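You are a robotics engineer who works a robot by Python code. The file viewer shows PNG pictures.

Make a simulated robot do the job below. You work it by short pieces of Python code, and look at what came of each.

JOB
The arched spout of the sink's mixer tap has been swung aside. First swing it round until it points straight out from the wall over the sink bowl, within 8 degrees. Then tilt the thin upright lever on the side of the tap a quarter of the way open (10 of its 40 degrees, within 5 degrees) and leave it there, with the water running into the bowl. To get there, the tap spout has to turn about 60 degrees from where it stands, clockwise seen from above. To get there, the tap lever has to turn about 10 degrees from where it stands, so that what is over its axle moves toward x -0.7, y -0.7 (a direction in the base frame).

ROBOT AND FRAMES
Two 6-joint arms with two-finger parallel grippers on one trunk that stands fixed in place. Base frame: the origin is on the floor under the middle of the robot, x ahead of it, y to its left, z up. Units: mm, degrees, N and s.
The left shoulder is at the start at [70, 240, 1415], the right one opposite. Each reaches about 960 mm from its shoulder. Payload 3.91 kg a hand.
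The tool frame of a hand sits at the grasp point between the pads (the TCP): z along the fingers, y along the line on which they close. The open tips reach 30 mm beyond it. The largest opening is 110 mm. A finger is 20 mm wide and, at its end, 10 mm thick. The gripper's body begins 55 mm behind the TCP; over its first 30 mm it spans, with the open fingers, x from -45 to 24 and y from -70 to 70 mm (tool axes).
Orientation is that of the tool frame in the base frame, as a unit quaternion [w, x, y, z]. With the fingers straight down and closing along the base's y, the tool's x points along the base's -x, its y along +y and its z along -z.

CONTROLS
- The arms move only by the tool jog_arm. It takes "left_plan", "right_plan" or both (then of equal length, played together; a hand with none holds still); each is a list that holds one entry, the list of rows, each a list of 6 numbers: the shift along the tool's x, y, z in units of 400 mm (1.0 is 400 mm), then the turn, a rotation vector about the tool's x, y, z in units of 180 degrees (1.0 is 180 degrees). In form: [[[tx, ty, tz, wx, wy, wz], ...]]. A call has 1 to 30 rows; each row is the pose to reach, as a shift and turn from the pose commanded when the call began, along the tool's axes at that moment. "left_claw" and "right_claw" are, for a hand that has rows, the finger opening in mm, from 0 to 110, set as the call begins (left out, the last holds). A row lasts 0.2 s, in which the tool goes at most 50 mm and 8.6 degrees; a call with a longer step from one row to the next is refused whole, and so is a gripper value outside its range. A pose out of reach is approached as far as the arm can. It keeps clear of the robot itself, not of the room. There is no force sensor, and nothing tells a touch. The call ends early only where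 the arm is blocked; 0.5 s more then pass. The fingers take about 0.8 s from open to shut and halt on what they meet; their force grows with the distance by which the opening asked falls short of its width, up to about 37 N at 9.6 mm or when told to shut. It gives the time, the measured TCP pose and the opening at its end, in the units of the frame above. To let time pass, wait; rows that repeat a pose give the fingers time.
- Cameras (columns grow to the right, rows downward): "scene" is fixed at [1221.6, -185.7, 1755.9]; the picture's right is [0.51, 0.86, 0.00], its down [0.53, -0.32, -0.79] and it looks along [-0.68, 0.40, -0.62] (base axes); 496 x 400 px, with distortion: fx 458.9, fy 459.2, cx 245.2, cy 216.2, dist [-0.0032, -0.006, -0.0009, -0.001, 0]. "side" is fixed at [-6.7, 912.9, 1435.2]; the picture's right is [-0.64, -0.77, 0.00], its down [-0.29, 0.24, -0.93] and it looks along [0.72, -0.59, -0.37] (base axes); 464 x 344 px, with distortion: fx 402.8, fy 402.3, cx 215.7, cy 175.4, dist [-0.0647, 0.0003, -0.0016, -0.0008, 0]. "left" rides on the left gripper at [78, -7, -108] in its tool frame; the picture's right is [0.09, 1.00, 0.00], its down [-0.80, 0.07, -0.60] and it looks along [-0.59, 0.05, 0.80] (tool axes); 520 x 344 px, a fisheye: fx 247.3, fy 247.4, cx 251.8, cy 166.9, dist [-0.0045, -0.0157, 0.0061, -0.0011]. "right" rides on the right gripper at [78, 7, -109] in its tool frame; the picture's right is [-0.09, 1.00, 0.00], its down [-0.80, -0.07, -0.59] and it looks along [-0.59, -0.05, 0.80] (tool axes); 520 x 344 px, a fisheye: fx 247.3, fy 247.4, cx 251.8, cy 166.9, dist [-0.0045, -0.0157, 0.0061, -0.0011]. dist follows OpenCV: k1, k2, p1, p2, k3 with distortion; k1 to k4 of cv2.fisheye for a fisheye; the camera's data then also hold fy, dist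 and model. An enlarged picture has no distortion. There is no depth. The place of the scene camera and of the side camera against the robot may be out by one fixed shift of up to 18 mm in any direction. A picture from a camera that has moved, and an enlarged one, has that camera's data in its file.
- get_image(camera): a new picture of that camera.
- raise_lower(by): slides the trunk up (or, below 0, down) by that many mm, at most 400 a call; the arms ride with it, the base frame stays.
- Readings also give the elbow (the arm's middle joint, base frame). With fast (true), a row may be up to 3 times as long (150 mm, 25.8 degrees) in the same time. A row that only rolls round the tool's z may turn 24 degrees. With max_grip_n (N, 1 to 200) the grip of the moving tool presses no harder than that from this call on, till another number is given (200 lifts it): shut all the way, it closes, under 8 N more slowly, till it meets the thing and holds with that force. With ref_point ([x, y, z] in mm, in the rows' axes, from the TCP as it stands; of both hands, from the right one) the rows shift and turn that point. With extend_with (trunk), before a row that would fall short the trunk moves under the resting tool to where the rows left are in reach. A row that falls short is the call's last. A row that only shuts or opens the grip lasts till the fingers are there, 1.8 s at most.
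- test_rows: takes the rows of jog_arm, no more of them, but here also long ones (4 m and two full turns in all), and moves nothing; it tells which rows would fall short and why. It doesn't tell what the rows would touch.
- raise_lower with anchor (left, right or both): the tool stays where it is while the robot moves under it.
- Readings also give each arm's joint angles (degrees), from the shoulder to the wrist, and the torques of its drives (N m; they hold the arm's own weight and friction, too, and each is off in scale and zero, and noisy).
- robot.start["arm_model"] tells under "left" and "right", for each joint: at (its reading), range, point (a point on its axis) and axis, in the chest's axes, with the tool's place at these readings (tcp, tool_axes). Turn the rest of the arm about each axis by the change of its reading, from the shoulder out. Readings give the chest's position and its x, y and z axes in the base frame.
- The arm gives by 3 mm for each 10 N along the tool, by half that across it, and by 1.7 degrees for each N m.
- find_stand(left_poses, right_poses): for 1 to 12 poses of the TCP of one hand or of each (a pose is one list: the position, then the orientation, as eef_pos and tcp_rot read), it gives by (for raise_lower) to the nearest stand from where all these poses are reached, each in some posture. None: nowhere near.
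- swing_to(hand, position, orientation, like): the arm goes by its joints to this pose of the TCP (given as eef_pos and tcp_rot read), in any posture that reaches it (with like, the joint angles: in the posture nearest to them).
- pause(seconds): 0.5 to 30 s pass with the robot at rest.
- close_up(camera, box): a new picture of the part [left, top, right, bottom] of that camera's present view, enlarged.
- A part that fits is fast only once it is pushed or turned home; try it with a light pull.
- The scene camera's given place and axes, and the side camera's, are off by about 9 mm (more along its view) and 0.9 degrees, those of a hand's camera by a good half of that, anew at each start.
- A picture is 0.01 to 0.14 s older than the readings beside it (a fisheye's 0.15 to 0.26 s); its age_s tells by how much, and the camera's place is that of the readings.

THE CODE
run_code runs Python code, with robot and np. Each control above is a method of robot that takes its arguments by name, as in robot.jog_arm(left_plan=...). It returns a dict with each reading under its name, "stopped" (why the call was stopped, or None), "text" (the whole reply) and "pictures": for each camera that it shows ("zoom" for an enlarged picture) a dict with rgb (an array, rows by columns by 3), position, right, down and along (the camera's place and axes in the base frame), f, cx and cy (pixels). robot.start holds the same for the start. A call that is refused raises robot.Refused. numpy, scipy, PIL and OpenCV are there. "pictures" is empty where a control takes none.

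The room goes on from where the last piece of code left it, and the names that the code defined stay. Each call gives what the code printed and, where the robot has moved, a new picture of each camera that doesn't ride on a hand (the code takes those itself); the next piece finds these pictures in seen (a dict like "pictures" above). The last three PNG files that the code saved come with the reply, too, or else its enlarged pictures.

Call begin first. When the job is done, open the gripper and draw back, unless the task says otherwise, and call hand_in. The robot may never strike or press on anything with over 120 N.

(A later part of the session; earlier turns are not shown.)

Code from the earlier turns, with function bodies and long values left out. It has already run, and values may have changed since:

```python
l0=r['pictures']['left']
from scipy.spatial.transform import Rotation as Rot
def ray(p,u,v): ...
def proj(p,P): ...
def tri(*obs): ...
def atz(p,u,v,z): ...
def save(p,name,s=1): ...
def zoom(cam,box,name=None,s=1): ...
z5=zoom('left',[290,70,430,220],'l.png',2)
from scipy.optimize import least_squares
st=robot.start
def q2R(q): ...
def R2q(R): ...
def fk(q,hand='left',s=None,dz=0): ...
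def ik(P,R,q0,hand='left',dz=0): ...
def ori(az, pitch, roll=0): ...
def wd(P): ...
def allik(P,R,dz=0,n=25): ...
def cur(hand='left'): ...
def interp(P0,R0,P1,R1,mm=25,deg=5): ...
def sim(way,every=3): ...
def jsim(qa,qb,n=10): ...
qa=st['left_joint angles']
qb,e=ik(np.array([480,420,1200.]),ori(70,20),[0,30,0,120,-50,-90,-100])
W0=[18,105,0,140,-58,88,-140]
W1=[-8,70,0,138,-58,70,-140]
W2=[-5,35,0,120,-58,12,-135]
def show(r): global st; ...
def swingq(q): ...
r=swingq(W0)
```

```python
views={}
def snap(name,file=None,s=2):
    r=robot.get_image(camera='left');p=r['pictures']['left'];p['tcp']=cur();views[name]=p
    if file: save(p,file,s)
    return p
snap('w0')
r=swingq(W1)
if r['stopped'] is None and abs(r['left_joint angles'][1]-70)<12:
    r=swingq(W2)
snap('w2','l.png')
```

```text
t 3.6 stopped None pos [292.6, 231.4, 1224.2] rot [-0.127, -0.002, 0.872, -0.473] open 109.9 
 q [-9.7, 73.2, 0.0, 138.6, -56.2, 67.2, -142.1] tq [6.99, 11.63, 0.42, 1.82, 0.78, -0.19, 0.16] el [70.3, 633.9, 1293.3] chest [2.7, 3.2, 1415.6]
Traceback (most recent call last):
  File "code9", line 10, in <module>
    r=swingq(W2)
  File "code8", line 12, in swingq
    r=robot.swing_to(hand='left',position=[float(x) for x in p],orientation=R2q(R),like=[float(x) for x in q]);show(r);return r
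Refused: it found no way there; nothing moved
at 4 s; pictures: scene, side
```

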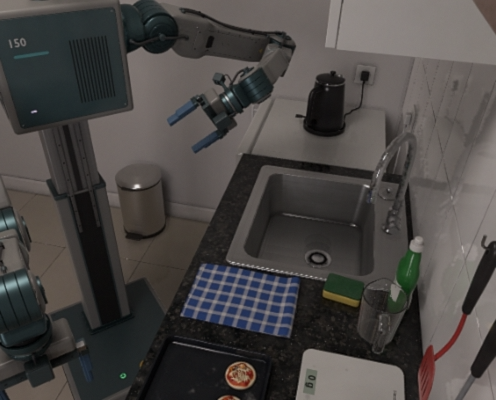

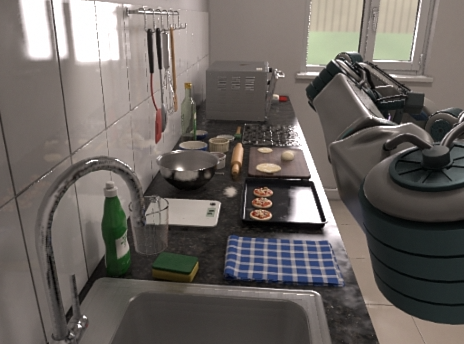

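```python
qa=st['left_joint angles']
W2=[-10,35,0,118,-58,-40,-135]
jsim(qa,W2,6); jsim(W2,qb,4)
```

```text
[ -10.   73.    0.  139.  -56.   67. -142.] tcp [ 289.  231. 1227.] 601 z [-0.22 -0.82 -0.52] el [  69.  634. 1296.] 472 wr [ 331.  388. 1327.] 461
[ -10.   67.    0.  135.  -56.   49. -141.] tcp [ 363.  217. 1244.] 559 z [ 0.11 -0.95 -0.31] el [  61.  618. 1254.] 488 wr [ 342.  397. 1302.] 447
[ -10.   60.    0.  132.  -57.   31. -140.] tcp [ 435.  232. 1261.] 497 z [ 0.44 -0.89 -0.07] el [  54.  598. 1214.] 507 wr [ 351.  403. 1275.] 436
[ -10.   54.    0.  128.  -57.   14. -139.] tcp [ 495.  275. 1270.] 424 z [ 0.72 -0.68  0.13] el [  48.  573. 1176.] 530 wr [ 359.  405. 1245.] 428
[ -10.   48.    0.  125.  -57.   -4. -137.] tcp [ 536.  337. 1263.] 351 z [ 0.9  -0.36  0.26] el [  41.  545. 1141.] 554 wr [ 365.  405. 1214.] 424
[ -10.   41.    0.  121.  -58.  -22. -136.] tcp [ 553.  406. 1235.] 291 z [0.96 0.03 0.28] el [  36.  512. 1110.] 581 wr [ 370.  399. 1181.] 424
[ -10.   35.    0.  118.  -58.  -40. -135.] tcp [ 543.  468. 1187.] 254 z [0.89 0.41 0.21] el [  30.  477. 1082.] 610 wr [ 374.  390. 1147.] 429

[ -10.   35.    0.  118.  -58.  -40. -135.] tcp [ 543.  468. 1187.] 254 z [0.89 0.41 0.21] el [  30.  477. 1082.] 610 wr [ 374.  390. 1147.] 429
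[  -5.   27.    0.  120.  -58.  -53. -136.] tcp [ 531.  474. 1204.] 258 z [0.75 0.64 0.19] el [  57.  428. 1051.] 626 wr [ 389.  353. 1168.] 444
[  -0.   19.    0.  123.  -59.  -67. -137.] tcp [ 515.  470. 1210.] 272 z [0.59 0.8  0.08] el [  88.  375. 1029.] 641 wr [ 403.  317. 1195.] 460
[   5.   11.    0.  125.  -59.  -80. -138.] tcp [ 497.  453. 1207.] 297 z [ 0.44  0.89 -0.11] el [ 123.  320. 1017.] 656 wr [ 413.  283. 1228.] 476
[  10.    3.    0.  127.  -60.  -93. -139.] tcp [ 480.  420. 1200.] 332 z [ 0.32  0.88 -0.34] el [ 158.  263. 1016.] 671 wr [ 419.  252. 1265.] 494
at 4 s; pictures: none, as the robot has not moved
```

```python
W2=[-5,25,0,126,-58,-35,-135]
jsim(qa,W2,6); jsim(W2,qb,4)
try:
    r=swingq(W2)
except robot.Refused as e: print(e)
```

```text
[ -10.   73.    0.  139.  -56.   67. -142.] tcp [ 289.  231. 1227.] 601 z [-0.22 -0.82 -0.52] el [  69.  634. 1296.] 472 wr [ 331.  388. 1327.] 461
[  -9.   65.    0.  136.  -56.   50. -141.] tcp [ 354.  207. 1252.] 571 z [ 0.09 -0.96 -0.28] el [  62.  613. 1243.] 491 wr [ 337.  389. 1305.] 455
[  -8.   57.    0.  134.  -57.   33. -140.] tcp [ 418.  211. 1281.] 523 z [ 0.39 -0.92 -0.01] el [  57.  586. 1193.] 514 wr [ 344.  386. 1282.] 452
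[  -7.   49.    0.  132.  -57.   16. -139.] tcp [ 473.  241. 1305.] 463 z [ 0.65 -0.73  0.24] el [  55.  551. 1147.] 540 wr [ 351.  379. 1259.] 452
[  -7.   41.    0.  130.  -57.   -1. -137.] tcp [ 514.  290. 1313.] 400 z [ 0.82 -0.41  0.4 ] el [  54.  511. 1107.] 570 wr [ 358.  368. 1237.] 455
[  -6.   33.    0.  128.  -58.  -18. -136.] tcp [ 537.  346. 1298.] 344 z [ 0.9  -0.03  0.44] el [  54.  465. 1072.] 602 wr [ 366.  352. 1215.] 461
[  -5.   25.    0.  126.  -58.  -35. -135.] tcp [ 540.  397. 1260.] 306 z [0.87 0.34 0.34] el [  57.  415. 1044.] 636 wr [ 374.  332. 1194.] 470

[  -5.   25.    0.  126.  -58.  -35. -135.] tcp [ 540.  397. 1260.] 306 z [0.87 0.34 0.34] el [  57.  415. 1044.] 636 wr [ 374.  332. 1194.] 470
[  -1.   20.    0.  126.  -58.  -50. -136.] tcp [ 532.  425. 1257.] 293 z [0.76 0.59 0.26] el [  80.  378. 1030.] 645 wr [ 386.  312. 1208.] 475
[   2.   14.    0.  127.  -59.  -64. -137.] tcp [ 517.  440. 1244.] 292 z [0.62 0.77 0.1 ] el [ 106.  341. 1020.] 653 wr [ 398.  293. 1225.] 480
[   6.    9.    0.  127.  -59.  -79. -138.] tcp [ 499.  439. 1223.] 306 z [ 0.47  0.88 -0.11] el [ 132.  302. 1015.] 662 wr [ 409.  272. 1244.] 487
[  10.    3.    0.  127.  -60.  -93. -139.] tcp [ 480.  420. 1200.] 332 z [ 0.32  0.88 -0.34] el [ 158.  263. 1016.] 671 wr [ 419.  252. 1265.] 494

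it found no way there; nothing moved
at 4 s; pictures: scene, side
```

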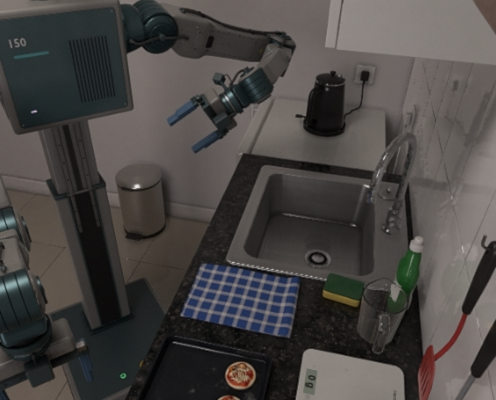

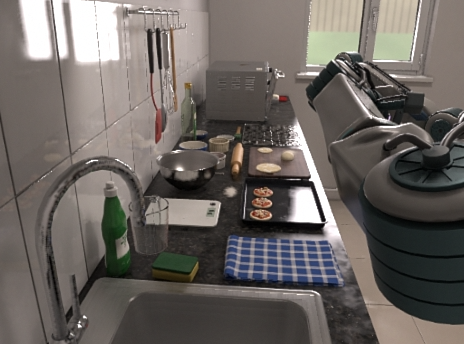

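```python
def rows_for(poses,base=None):
    P0,R0=base or cur()
    return [[float(v) for v in np.r_[R0.T@(np.array(p)-P0)/400, Rot.from_matrix(R0.T@r).as_rotvec()/np.pi]] for p,r in poses]
def jposes(qa,qb,n):
    qa,qb=np.array(qa,float),np.array(qb,float)
    return [fk(qa+(qb-qa)*i/n)[:2] for i in range(1,n+1)]
r=robot.test_rows(left_plan=[rows_for(jposes(qa,W2,20))]);print(r['text'])
r=robot.test_rows(left_plan=[rows_for(jposes(qa,[-5,35,0,120,-58,40,-135],20))]);print(r['text'])
r=robot.test_rows(left_plan=[rows_for([fk(qb)[:2]])]);print(r['text'])
```

```text
every row is in reach
every row is in reach
left hand would fall short: row 1 (row 1: joint 5 at its end (1 is at the shoulder); short by 229.0 mm and 132.0 degrees; another posture of the arm reaches the last pose; with extend_with the robot looks for a place from which the rows are in reach)
at 4 s; pictures: scene, side
```

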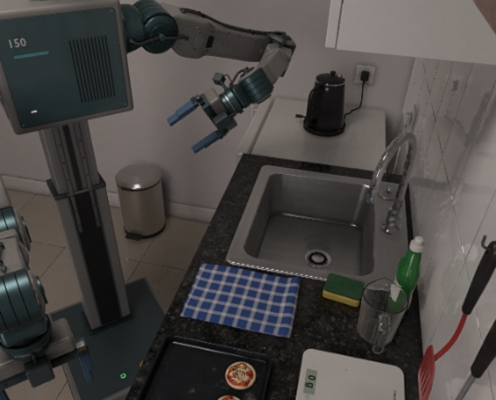

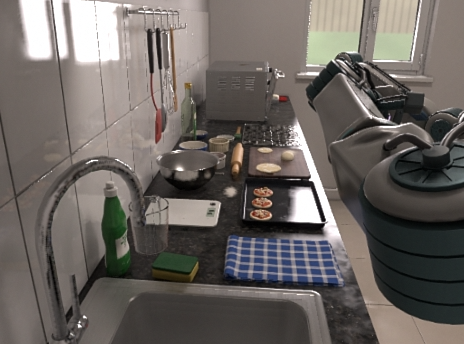

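```python
def jog(poses,**kw):
    r=robot.jog_arm(left_plan=[rows_for(poses)],**kw);show(r);return r
PP=jposes(qa,W2,24)
r=jog(PP[:10])
```

```text
t 6.2 stopped None pos [448.7, 224.5, 1294.5] rot [-0.129, 0.251, -0.612, 0.739] open 109.9 
 q [-8.6, 55.1, 0.0, 134.0, -53.8, 22.9, -141.6] tq [9.08, 10.85, 0.39, 4.32, 0.66, -0.29, -0.07] el [53.9, 574.7, 1180.4] chest [3.0, 2.7, 1415.6]
at 6 s; pictures: scene, side
```

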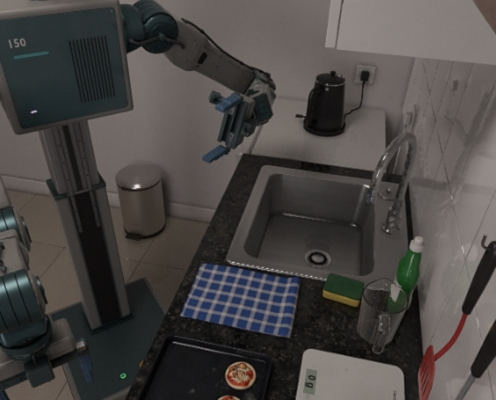

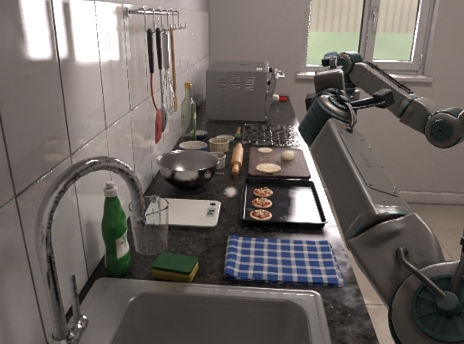

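```python
qa=st['left_joint angles']
r=jog(jposes(qa,W2,14))
snap('w2','l.png')
```

```text
t 10.2 stopped None pos [540.0, 393.8, 1263.9] rot [-0.328, 0.573, -0.021, 0.751] open 109.9 
 q [-5.0, 25.2, 0.0, 127.3, -56.6, -35.8, -136.6] tq [10.28, 5.63, -0.27, 7.92, -0.36, 0.74, 0.08] el [61.5, 412.0, 1043.6] chest [3.8, -0.5, 1414.9]
at 10 s; pictures: scene, side, l.png
```

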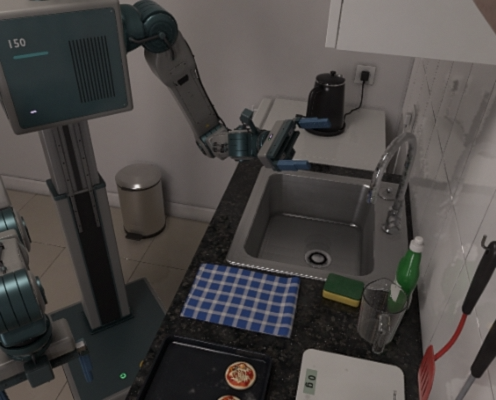

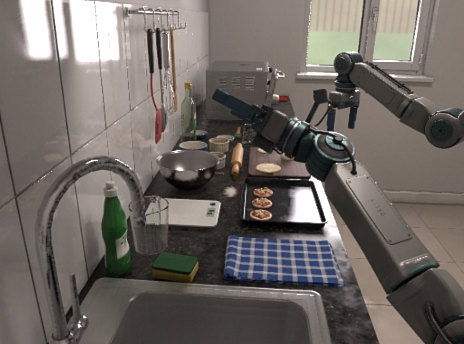

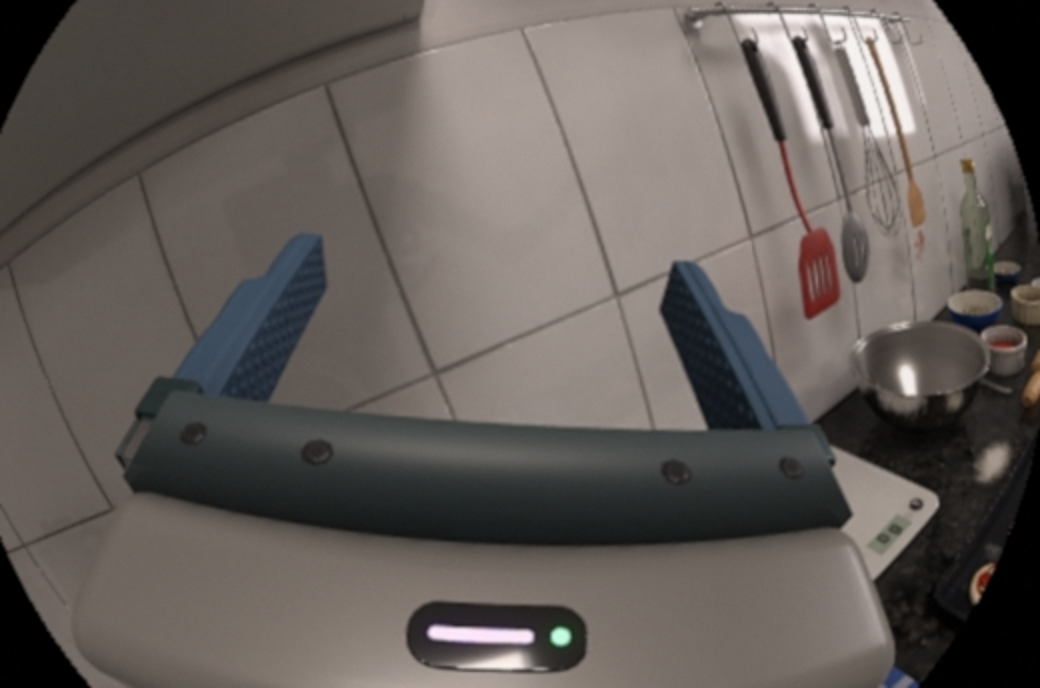

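```python
def go(P1,R1,mm=25,deg=5,**kw):
    P,R=cur();L=interp(P,R,np.array(P1,float),R1,mm,deg)
    for i in range(0,len(L),30):
        r=jog(L[i:i+30],**kw)
        if r['stopped']: break
    return r
sim([([480,420,1200],ori(70,10))],every=4)
r=go([480,420,1200],ori(70,10))
snap('v1','l.png')
```

```text
[ 535.  396. 1259.] [  -4.   22.    0.  127.  -57.  -39. -137.] 0.0 el [  61.  392. 1036.] 648 wr [ 373.  316. 1198.] 481
[ 515.  405. 1237.] [  -2.   11.    0.  128.  -62.  -53. -138.] 0.0 el [  77.  313. 1012.] 693 wr [ 380.  275. 1203.] 505
[ 495.  413. 1216.] [   2.    3.    0.  127.  -67.  -69. -137.] 0.0 el [ 106.  262. 1008.] 709 wr [ 398.  250. 1218.] 511
[ 480.  420. 1200.] [   6.    2.    0.  125.  -68.  -83. -134.] 0.0 el [ 133.  250. 1010.] 698 wr [ 416.  244. 1233.] 502

t 13.1 stopped None pos [480.2, 419.8, 1197.8] rot [-0.37, 0.625, 0.439, 0.529] open 109.9 
 q [5.5, 1.2, 0.0, 125.9, -68.5, -82.4, -134.1] tq [13.38, 0.14, 0.0, 6.26, -0.54, 1.01, -0.01] el [128.3, 250.4, 1007.1] chest [5.3, -0.2, 1414.5]
at 13 s; pictures: scene, side, l.png
```

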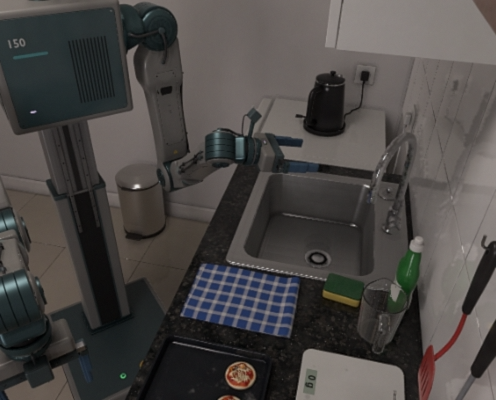

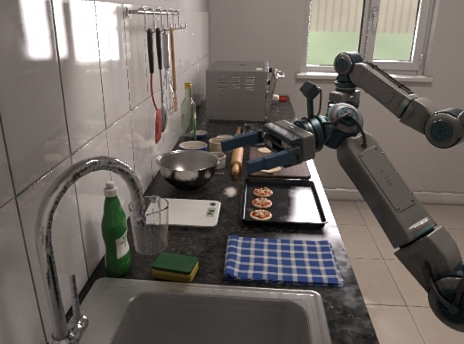

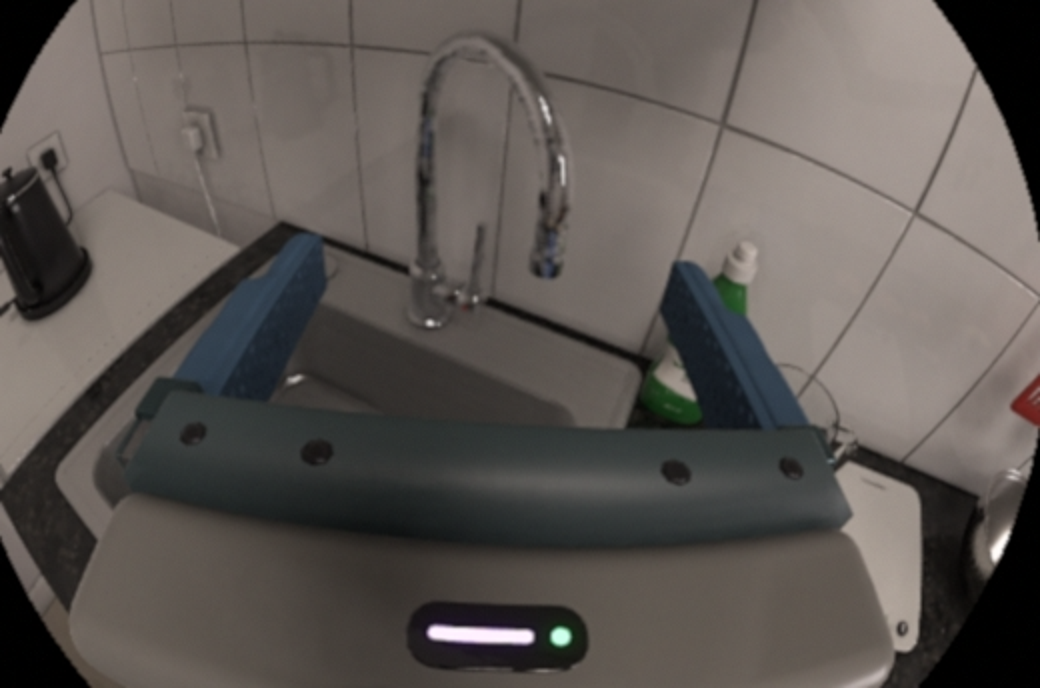

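```python
def zat(name,P,half,file=None,s=1.5):
    p=snap(name+'_f');u,v=proj(p,P)[0]
    box=[int(max(0,u-half)),int(max(0,v-half)),int(min(520,u+half)),int(min(344,v+half))]
    z=zoom('left',box);z['tcp']=cur();views[name]=z
    if file: save(z,file,s)
    return z
a=zat('v1a',[555,680,1070],85,'z1.png',2);b=zat('v1b',[540,745,945],36,'z2.png',2)
print(a['rgb'].shape,{k:v for k,v in b.items() if k not in('rgb','tcp')})
```

```text
(520, 520, 3) {'position': array([ 442.4,  335.6, 1294.5]), 'right': array([ 0.9416, -0.3252,  0.0883]), 'down': array([-0.1773, -0.7009, -0.6908]), 'along': array([ 0.2865,  0.6348, -0.7177]), 'f': 1698.6, 'cx': 497.1, 'cy': 469.3, 'age_s': 0.245}
at 13 s; pictures: z1.png, z2.png
```

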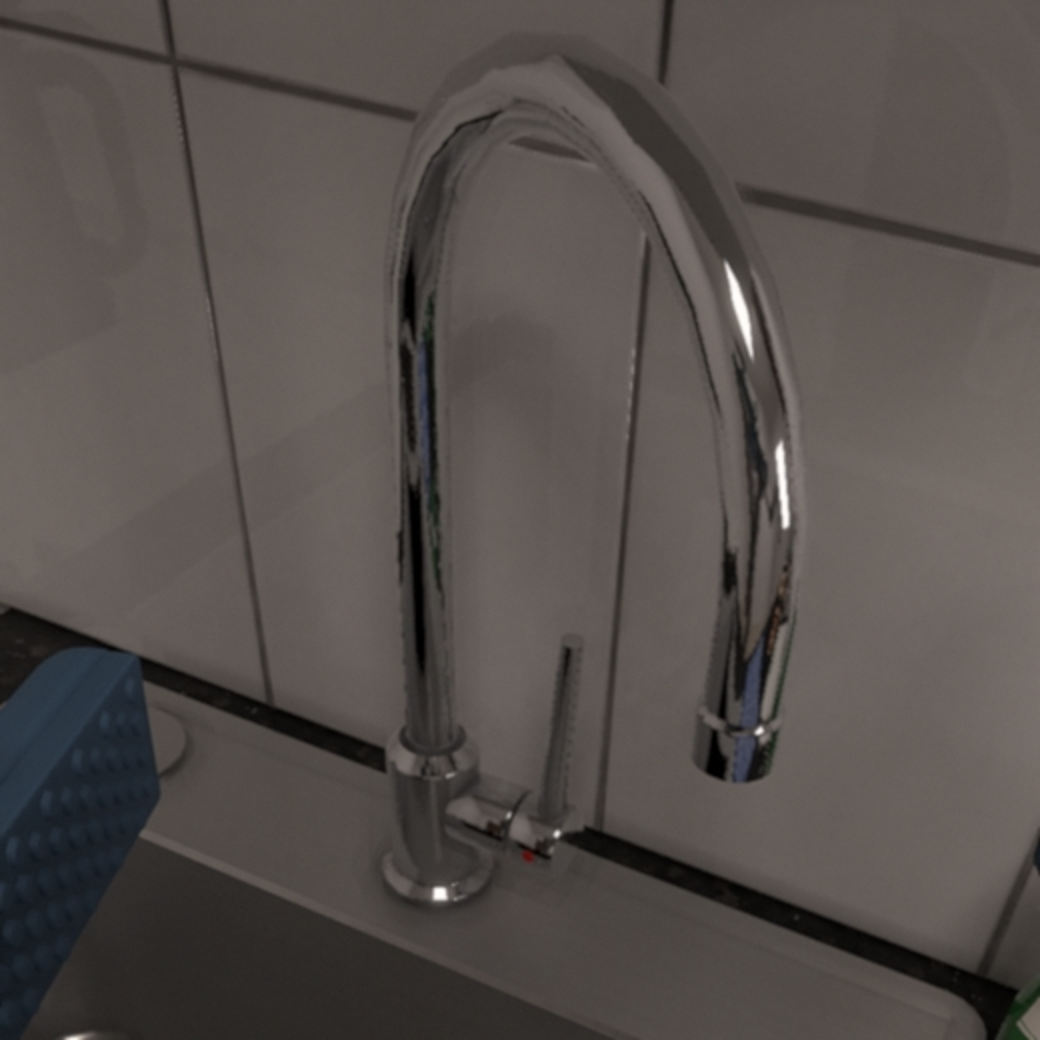

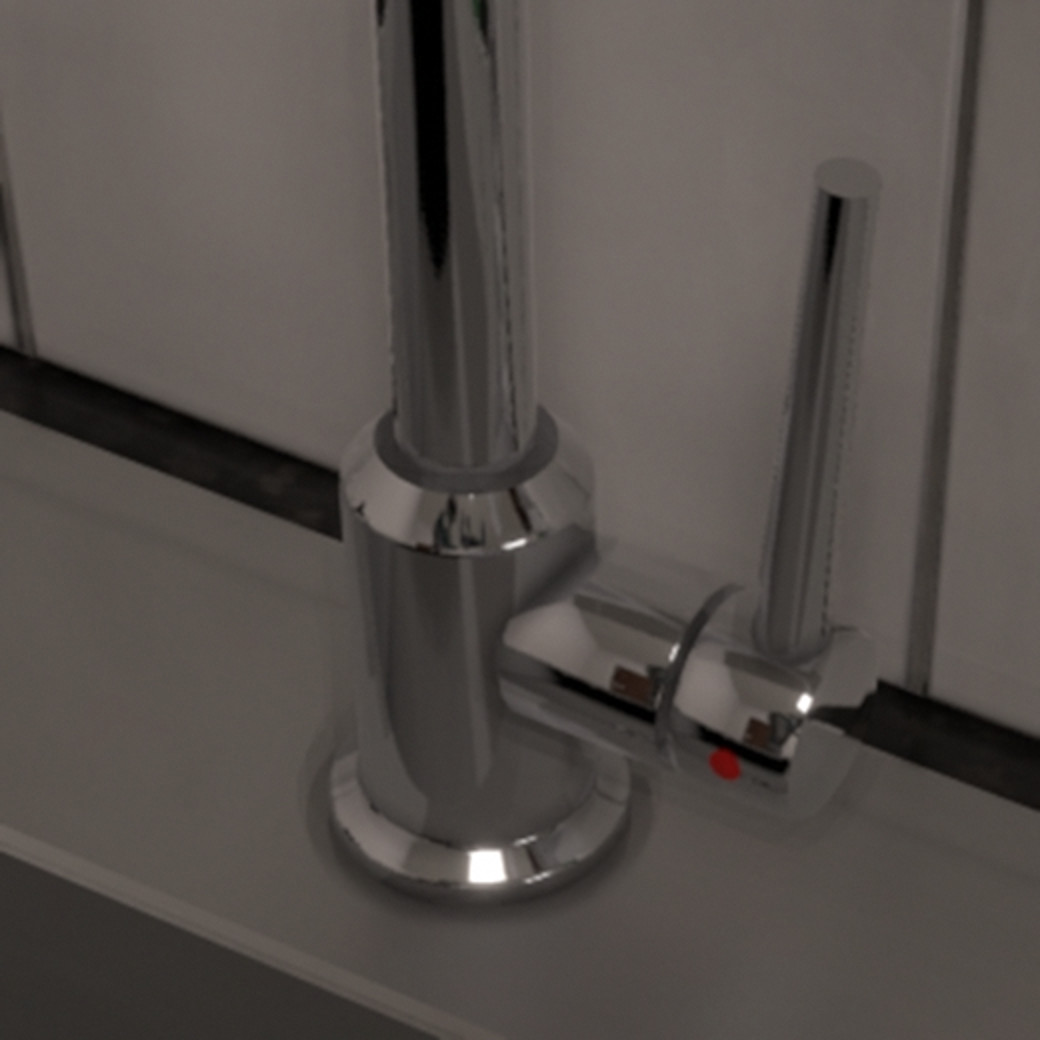

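```python
sim([([360,570,1150],ori(50,5))],every=3)
```

```text
[ 465.  439. 1192.] [   2.    8.    0.  128.  -63.  -83. -131.] 0.0 el [ 103.  293. 1010.] 689 wr [ 393.  265. 1222.] 503
[ 420.  495. 1174.] [ -13.   31.    0.  133.  -47.  -86. -114.] 0.0 el [  11.  452. 1070.] 642 wr [ 326.  332. 1198.] 504
[ 375.  551. 1156.] [-38.  66.   0. 133. -37. -91. -77.] 0.0 el [ -17.  611. 1270.] 548 wr [ 260.  401. 1174.] 501
[ 360.  570. 1150.] [ -56.   90.    0.  132.  -29. -101.  -49.] 2.0 el [  83.  648. 1399.] 452 wr [ 240.  424. 1165.] 500
at 13 s; pictures: none, as the robot has not moved
```

```python
r=go([385,560,1160],ori(62,5))
a=zat('v2a',[555,680,1070],100,'z1.png',2);b=zat('v2b',[540,745,945],42,'z2.png',2);snap('v2','l.png')
```

```text
t 15.1 stopped None pos [385.0, 562.2, 1161.1] rot [-0.346, 0.633, 0.378, 0.58] open 109.9 
 q [-26.9, 54.8, 0.0, 131.0, -38.3, -94.1, -89.3] tq [3.88, 10.04, -0.06, 5.37, -0.92, 0.31, 0.02] el [-19.3, 572.9, 1193.7] chest [4.0, 1.6, 1414.3]
at 15 s; pictures: scene, side, z1.png, z2.png, l.png
```

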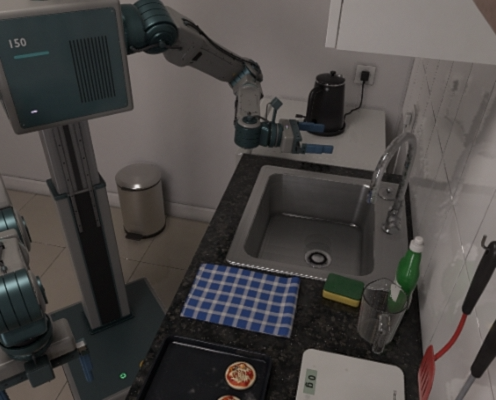

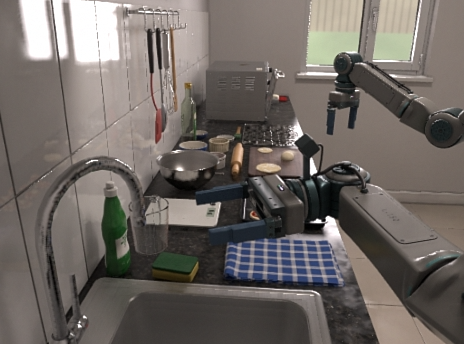

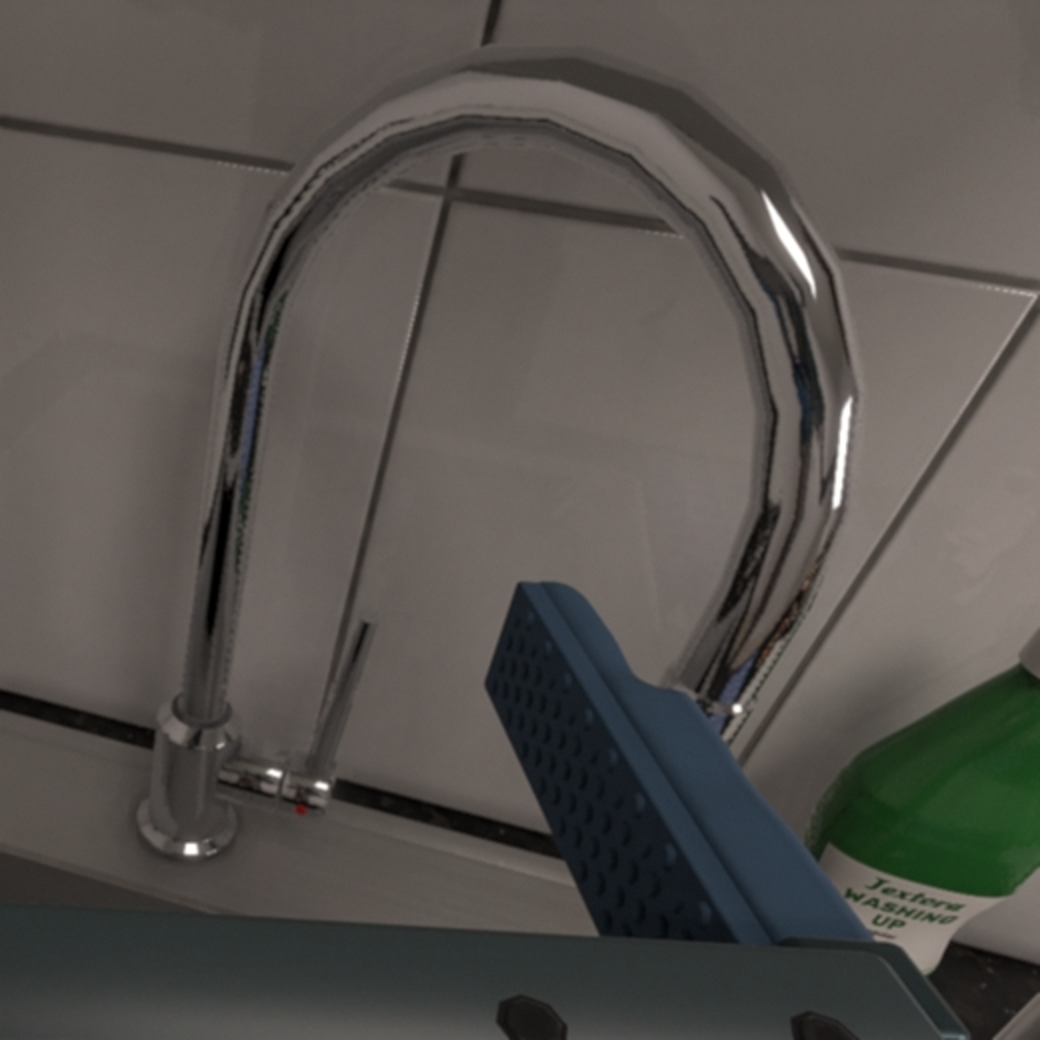

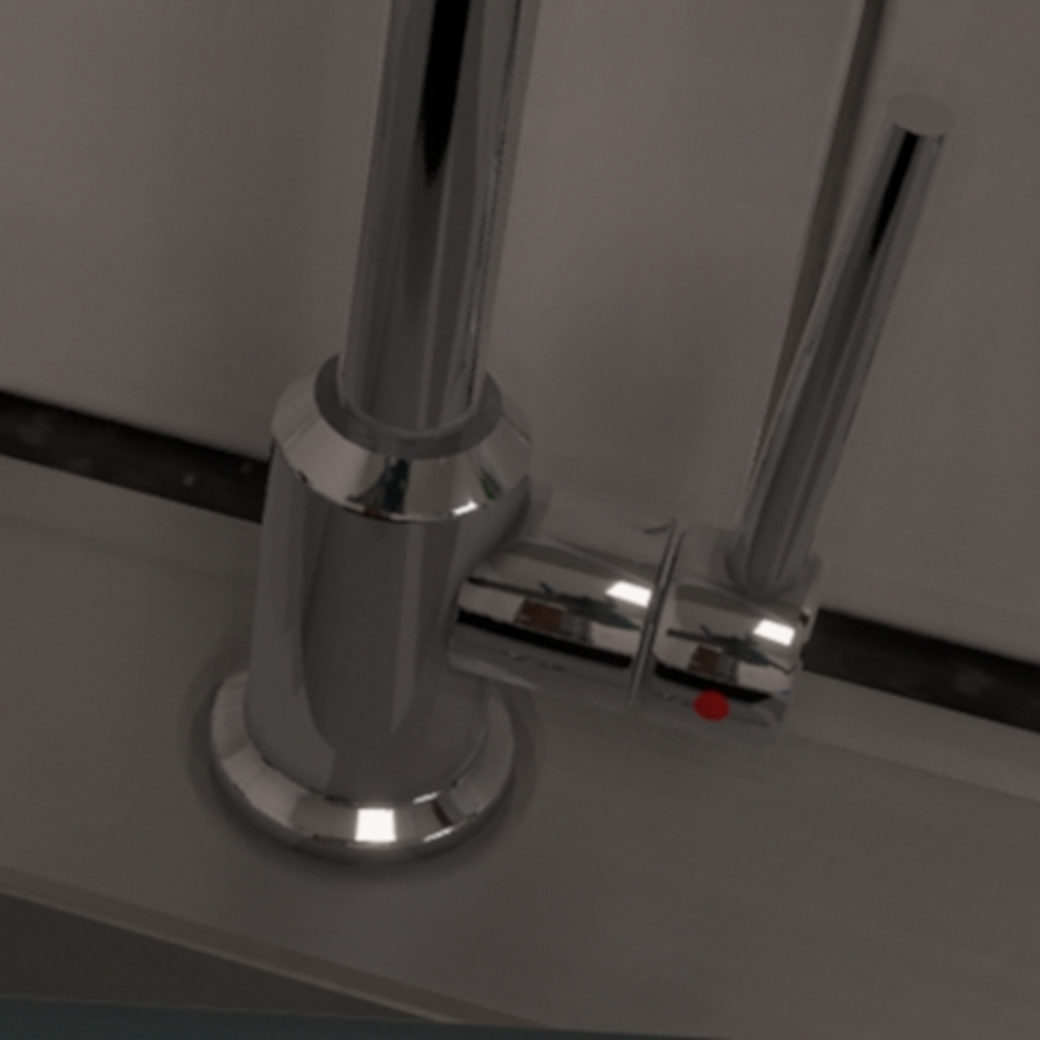

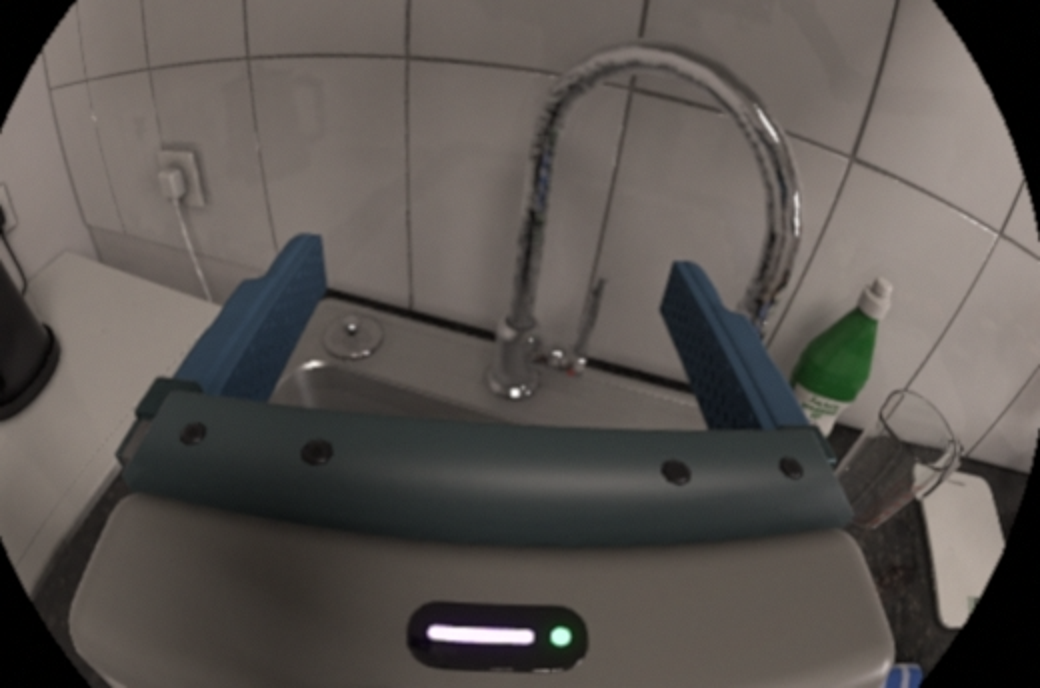

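```python
V=views
print('levertip',tri((V['v1b'],848/2,178/2),(V['v2b'],919/2,116/2)))
print('reddot',tri((V['v1b'],725/2,764/2),(V['v2b'],712/2,705/2)))
print('collar',tri((V['v1b'],466/2,436/2),(V['v2b'],408/2,396/2)))
print('bottlecap',tri((V['v1'],745/2,248/2),(V['v2'],882/2,286/2)))
print('tile',tri((V['v1'],723/2,124/2),(V['v2'],853/2,158/2)),tri((V['v1'],352/2,46/2),(V['v2'],408/2,58/2)))
r=go([480,420,1200],ori(75,8))
r=go([620,420,1200],ori(100,8))
a=zat('v3a',[555,680,1070],90,'z1.png',2);b=zat('v3b',[540,745,945],36,'z2.png',2);snap('v3','l.png')
```

```text
levertip (array([ 580.8,  725.6, 1021.3]), [1.0, 1.0])
reddot (array([564.4, 719.2, 916.8]), [1.4, 1.4])
collar (array([534.5, 771.2, 948.9]), [1.5, 1.5])
bottlecap (array([ 758.3,  562.1, 1088.5]), [0.6, 0.6])
tile (array([ 759.4,  636.5, 1170.6]), [0.3, 0.3]) (array([ 473.8,  915. , 1166.7]), [1.3, 1.3])
t 18.1 stopped None pos [478.5, 420.7, 1200.2] rot [-0.4, 0.6, 0.459, 0.519] open 109.9 
 q [7.0, -0.3, 0.0, 123.4, -74.4, -84.0, -132.3] tq [13.53, 0.37, 0.52, 7.32, -0.5, 0.96, 0.07] el [137.3, 239.5, 1012.4] chest [4.5, 0.2, 1414.8]
t 19.8 stopped None pos [621.4, 418.6, 1199.8] rot [-0.502, 0.483, 0.581, 0.42] open 109.9 
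 q [34.3, -0.7, 0.0, 82.0, -87.8, -102.8, -114.8] tq [26.93, 0.51, -0.15, 7.21, -0.64, 0.78, -0.05] el [317.6, 234.8, 1087.9] chest [5.3, -0.1, 1414.3]
at 20 s; pictures: scene, side, z1.png, z2.png, l.png
```

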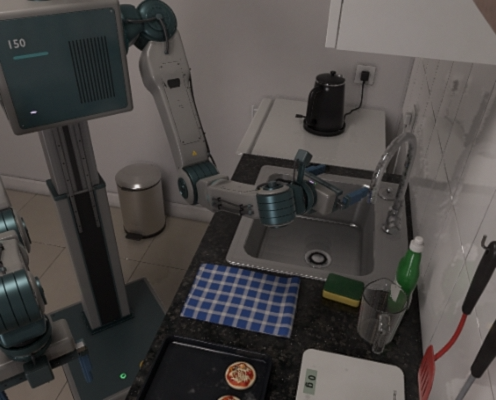

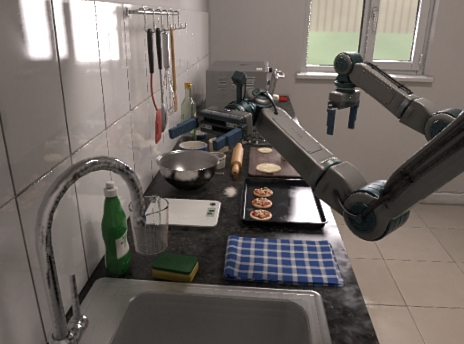

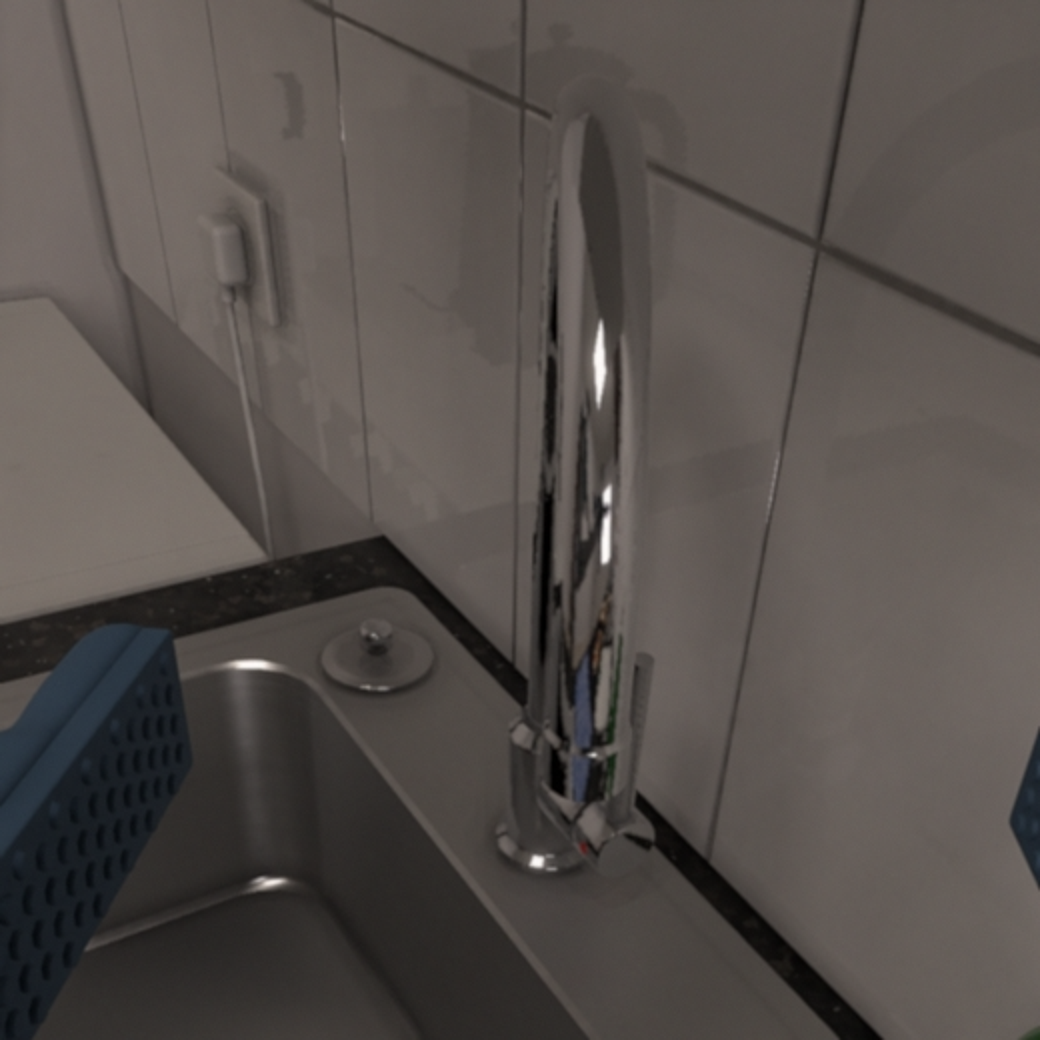

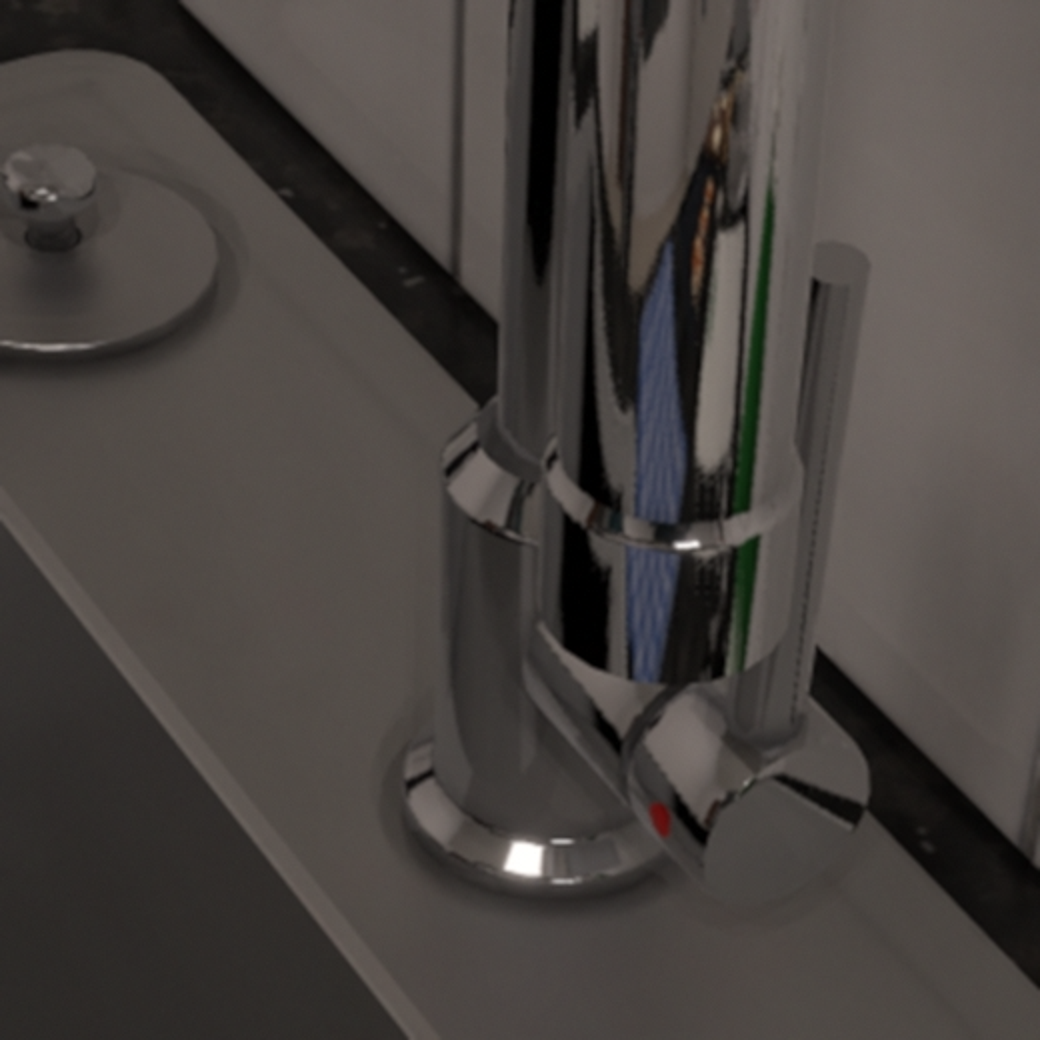

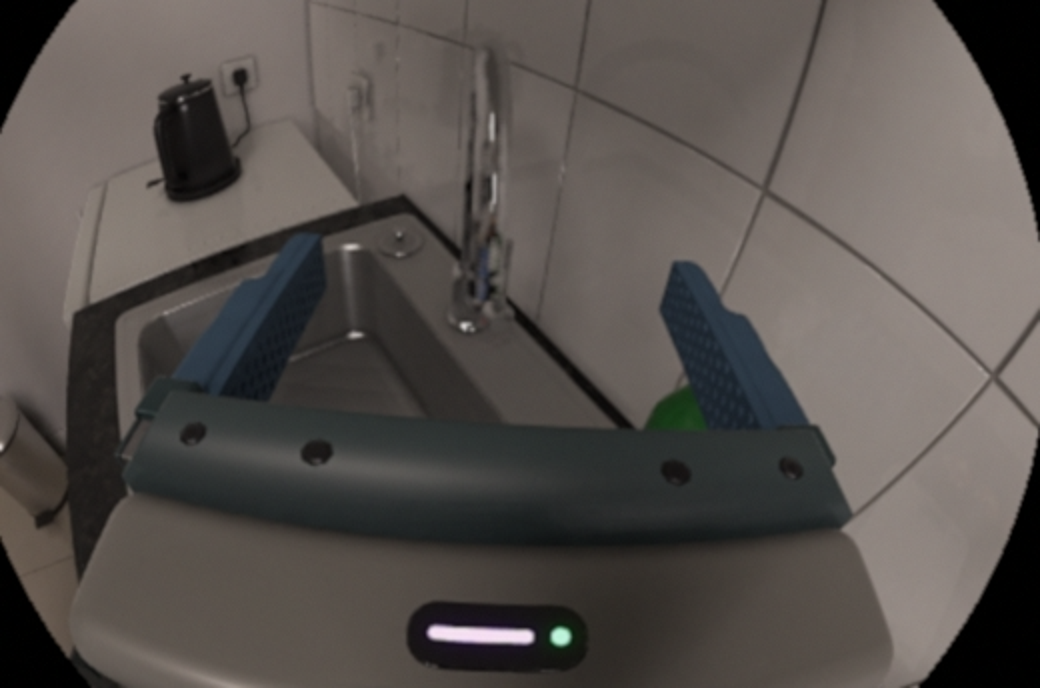

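```python
z5['tcp']=(np.array(robot.start['left_eef_pos']),q2R(robot.start['left_tcp_rot']));V['z5']=z5
l0['tcp']=z5['tcp'];V['l0']=l0
OBS={
'levertip':[('v1b',848,178),('v2b',919,116),('v3b',837,264)],
'leverbase':[('v1b',793,632),('v2b',773,560),('v3b',768,722)],
'reddot':[('v1b',725,764),('v2b',712,705),('v3b',660,820)],
'collar':[('v1b',466,436),('v2b',408,396),('z5',476,492)],
'basering':[('v1b',481,795),('v2b',362,735),('v3b',552,790),('z5',415,432)],
'aertop':[('v1a',740,713),('v3b',672,465),('z5',140,712)],
'tA':[('v1',723,124),('v2',853,158),('v3',766,191),('w2',437,372)],
'tB':[('v2a',450,195),('v3a',819,244)],
'tC':[('v1a',174,62),('v2',408,58),('v3a',523,104),('l0',913,340)],
'tD':[('v1',915,213),('v2',1002,233),('v3',993,377),('w2',617,295)],
'plug':[('v2',352,326),('v3b',50,175),('z5',800,205)],
}
def corr(p,x):
    P,R=p['tcp'];dR=R@Rot.from_rotvec(np.radians(x[3:6])).as_matrix()@R.T
    q=dict(p);q['position']=np.array(p['position'])+R@x[:3]
    for k in('right','down','along'):q[k]=dR@np.array(p[k])
    return q
def ba(OBS,verbose=True):
    names=list(OBS);X0=np.array([tri(*[(V[n],u/2,v/2) for n,u,v in OBS[k]])[0] for k in names])
    def f(x):
        r=[x[:3]/3*.7,x[3:6]/.4*.7]
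        for i,k in enumerate(names):
            X=x[6+3*i:9+3*i]
            for n,u,v in OBS[k]:
                o,d=ray(corr(V[n],x[:6]),u/2,v/2);w=X-o;r.append((w-d*(w@d))/(0.5 if V[n]['f']>400 else 1.2)*.7)
        return np.concatenate(r)
    o=least_squares(f,np.r_[np.zeros(6),X0.ravel()],loss='soft_l1')
    cx=o.x[:6];print('mount',cx.round(2));out={}
    for k in names:
        X,res=tri(*[(corr(V[n],cx),u/2,v/2) for n,u,v in OBS[k]]);out[k]=X;print(k,X,res)
    return cx,out
CX,PT=ba(OBS)
```

```text
mount [-7.51 -3.56  2.09 -0.68  0.6   0.58]
levertip [ 583.5  731.9 1014.8] [0.7, 0.5, 0.5]
leverbase [580.1 735.1 927.7] [1.1, 1.0, 0.7]
reddot [565.6 725.7 910.6] [0.6, 0.5, 0.2]
collar [535.6 778.  943.4] [0.5, 1.2, 1.5]
basering [537.6 780.1 863. ] [2.0, 1.1, 0.5, 1.3]
aertop [ 583.2  589.7 1081. ] [1.2, 2.8, 3.0]
tA [ 767.8  639.4 1163.8] [2.8, 1.7, 2.1, 4.3]
tB [ 624.9  786.1 1162.4] [0.8, 0.8]
tC [ 482.2  928.5 1165.1] [4.1, 2.2, 0.4, 6.1]
tD [ 902.7  491.7 1164.4] [1.9, 1.4, 3.7, 4.2]
plug [400.2 910.7 885.1] [2.7, 1.4, 1.4]
at 20 s; pictures: none, as the robot has not moved
```

```python
p=V['v3'];P,R=p['tcp']
tips=np.array([[10,-55,30],[-10,-55,30],[10,55,30],[-10,55,30]])
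print(proj(p,P+tips@R.T)*2);print(proj(corr(p,CX),P+tips@R.T)*2)
fl=zoom('left',[120,100,190,170],'z1.png',2);fr=zoom('left',[310,110,380,180],'z2.png',2)
for z in (fl,fr):
    z['tcp']=cur();print(proj(z,P+tips@R.T).round()*2,proj(corr(z,CX),P+tips@R.T).round()*2)
```

```text
[[331.16910433 236.47565913]
 [336.53225781 290.16243905]
 [673.0921346  262.48115577]
 [658.14266728 313.0154675 ]]
[[334.53690441 224.72140619]
 [340.05923206 281.39495496]
 [687.28630951 247.82205359]
 [672.27540877 300.7304197 ]]
[[ 706.  342.]
 [ 754.  682.]
 [2844.  508.]
 [2738.  826.]] [[ 724.  266.]
 [ 776.  628.]
 [2946.  412.]
 [2832.  748.]]
[[-1842.   194.]
 [-1792.   544.]
 [  360.   366.]
 [  252.   692.]] [[-1822.   116.]
 [-1768.   488.]
 [  464.   266.]
 [  348.   612.]]
at 20 s; pictures: z1.png, z2.png
```

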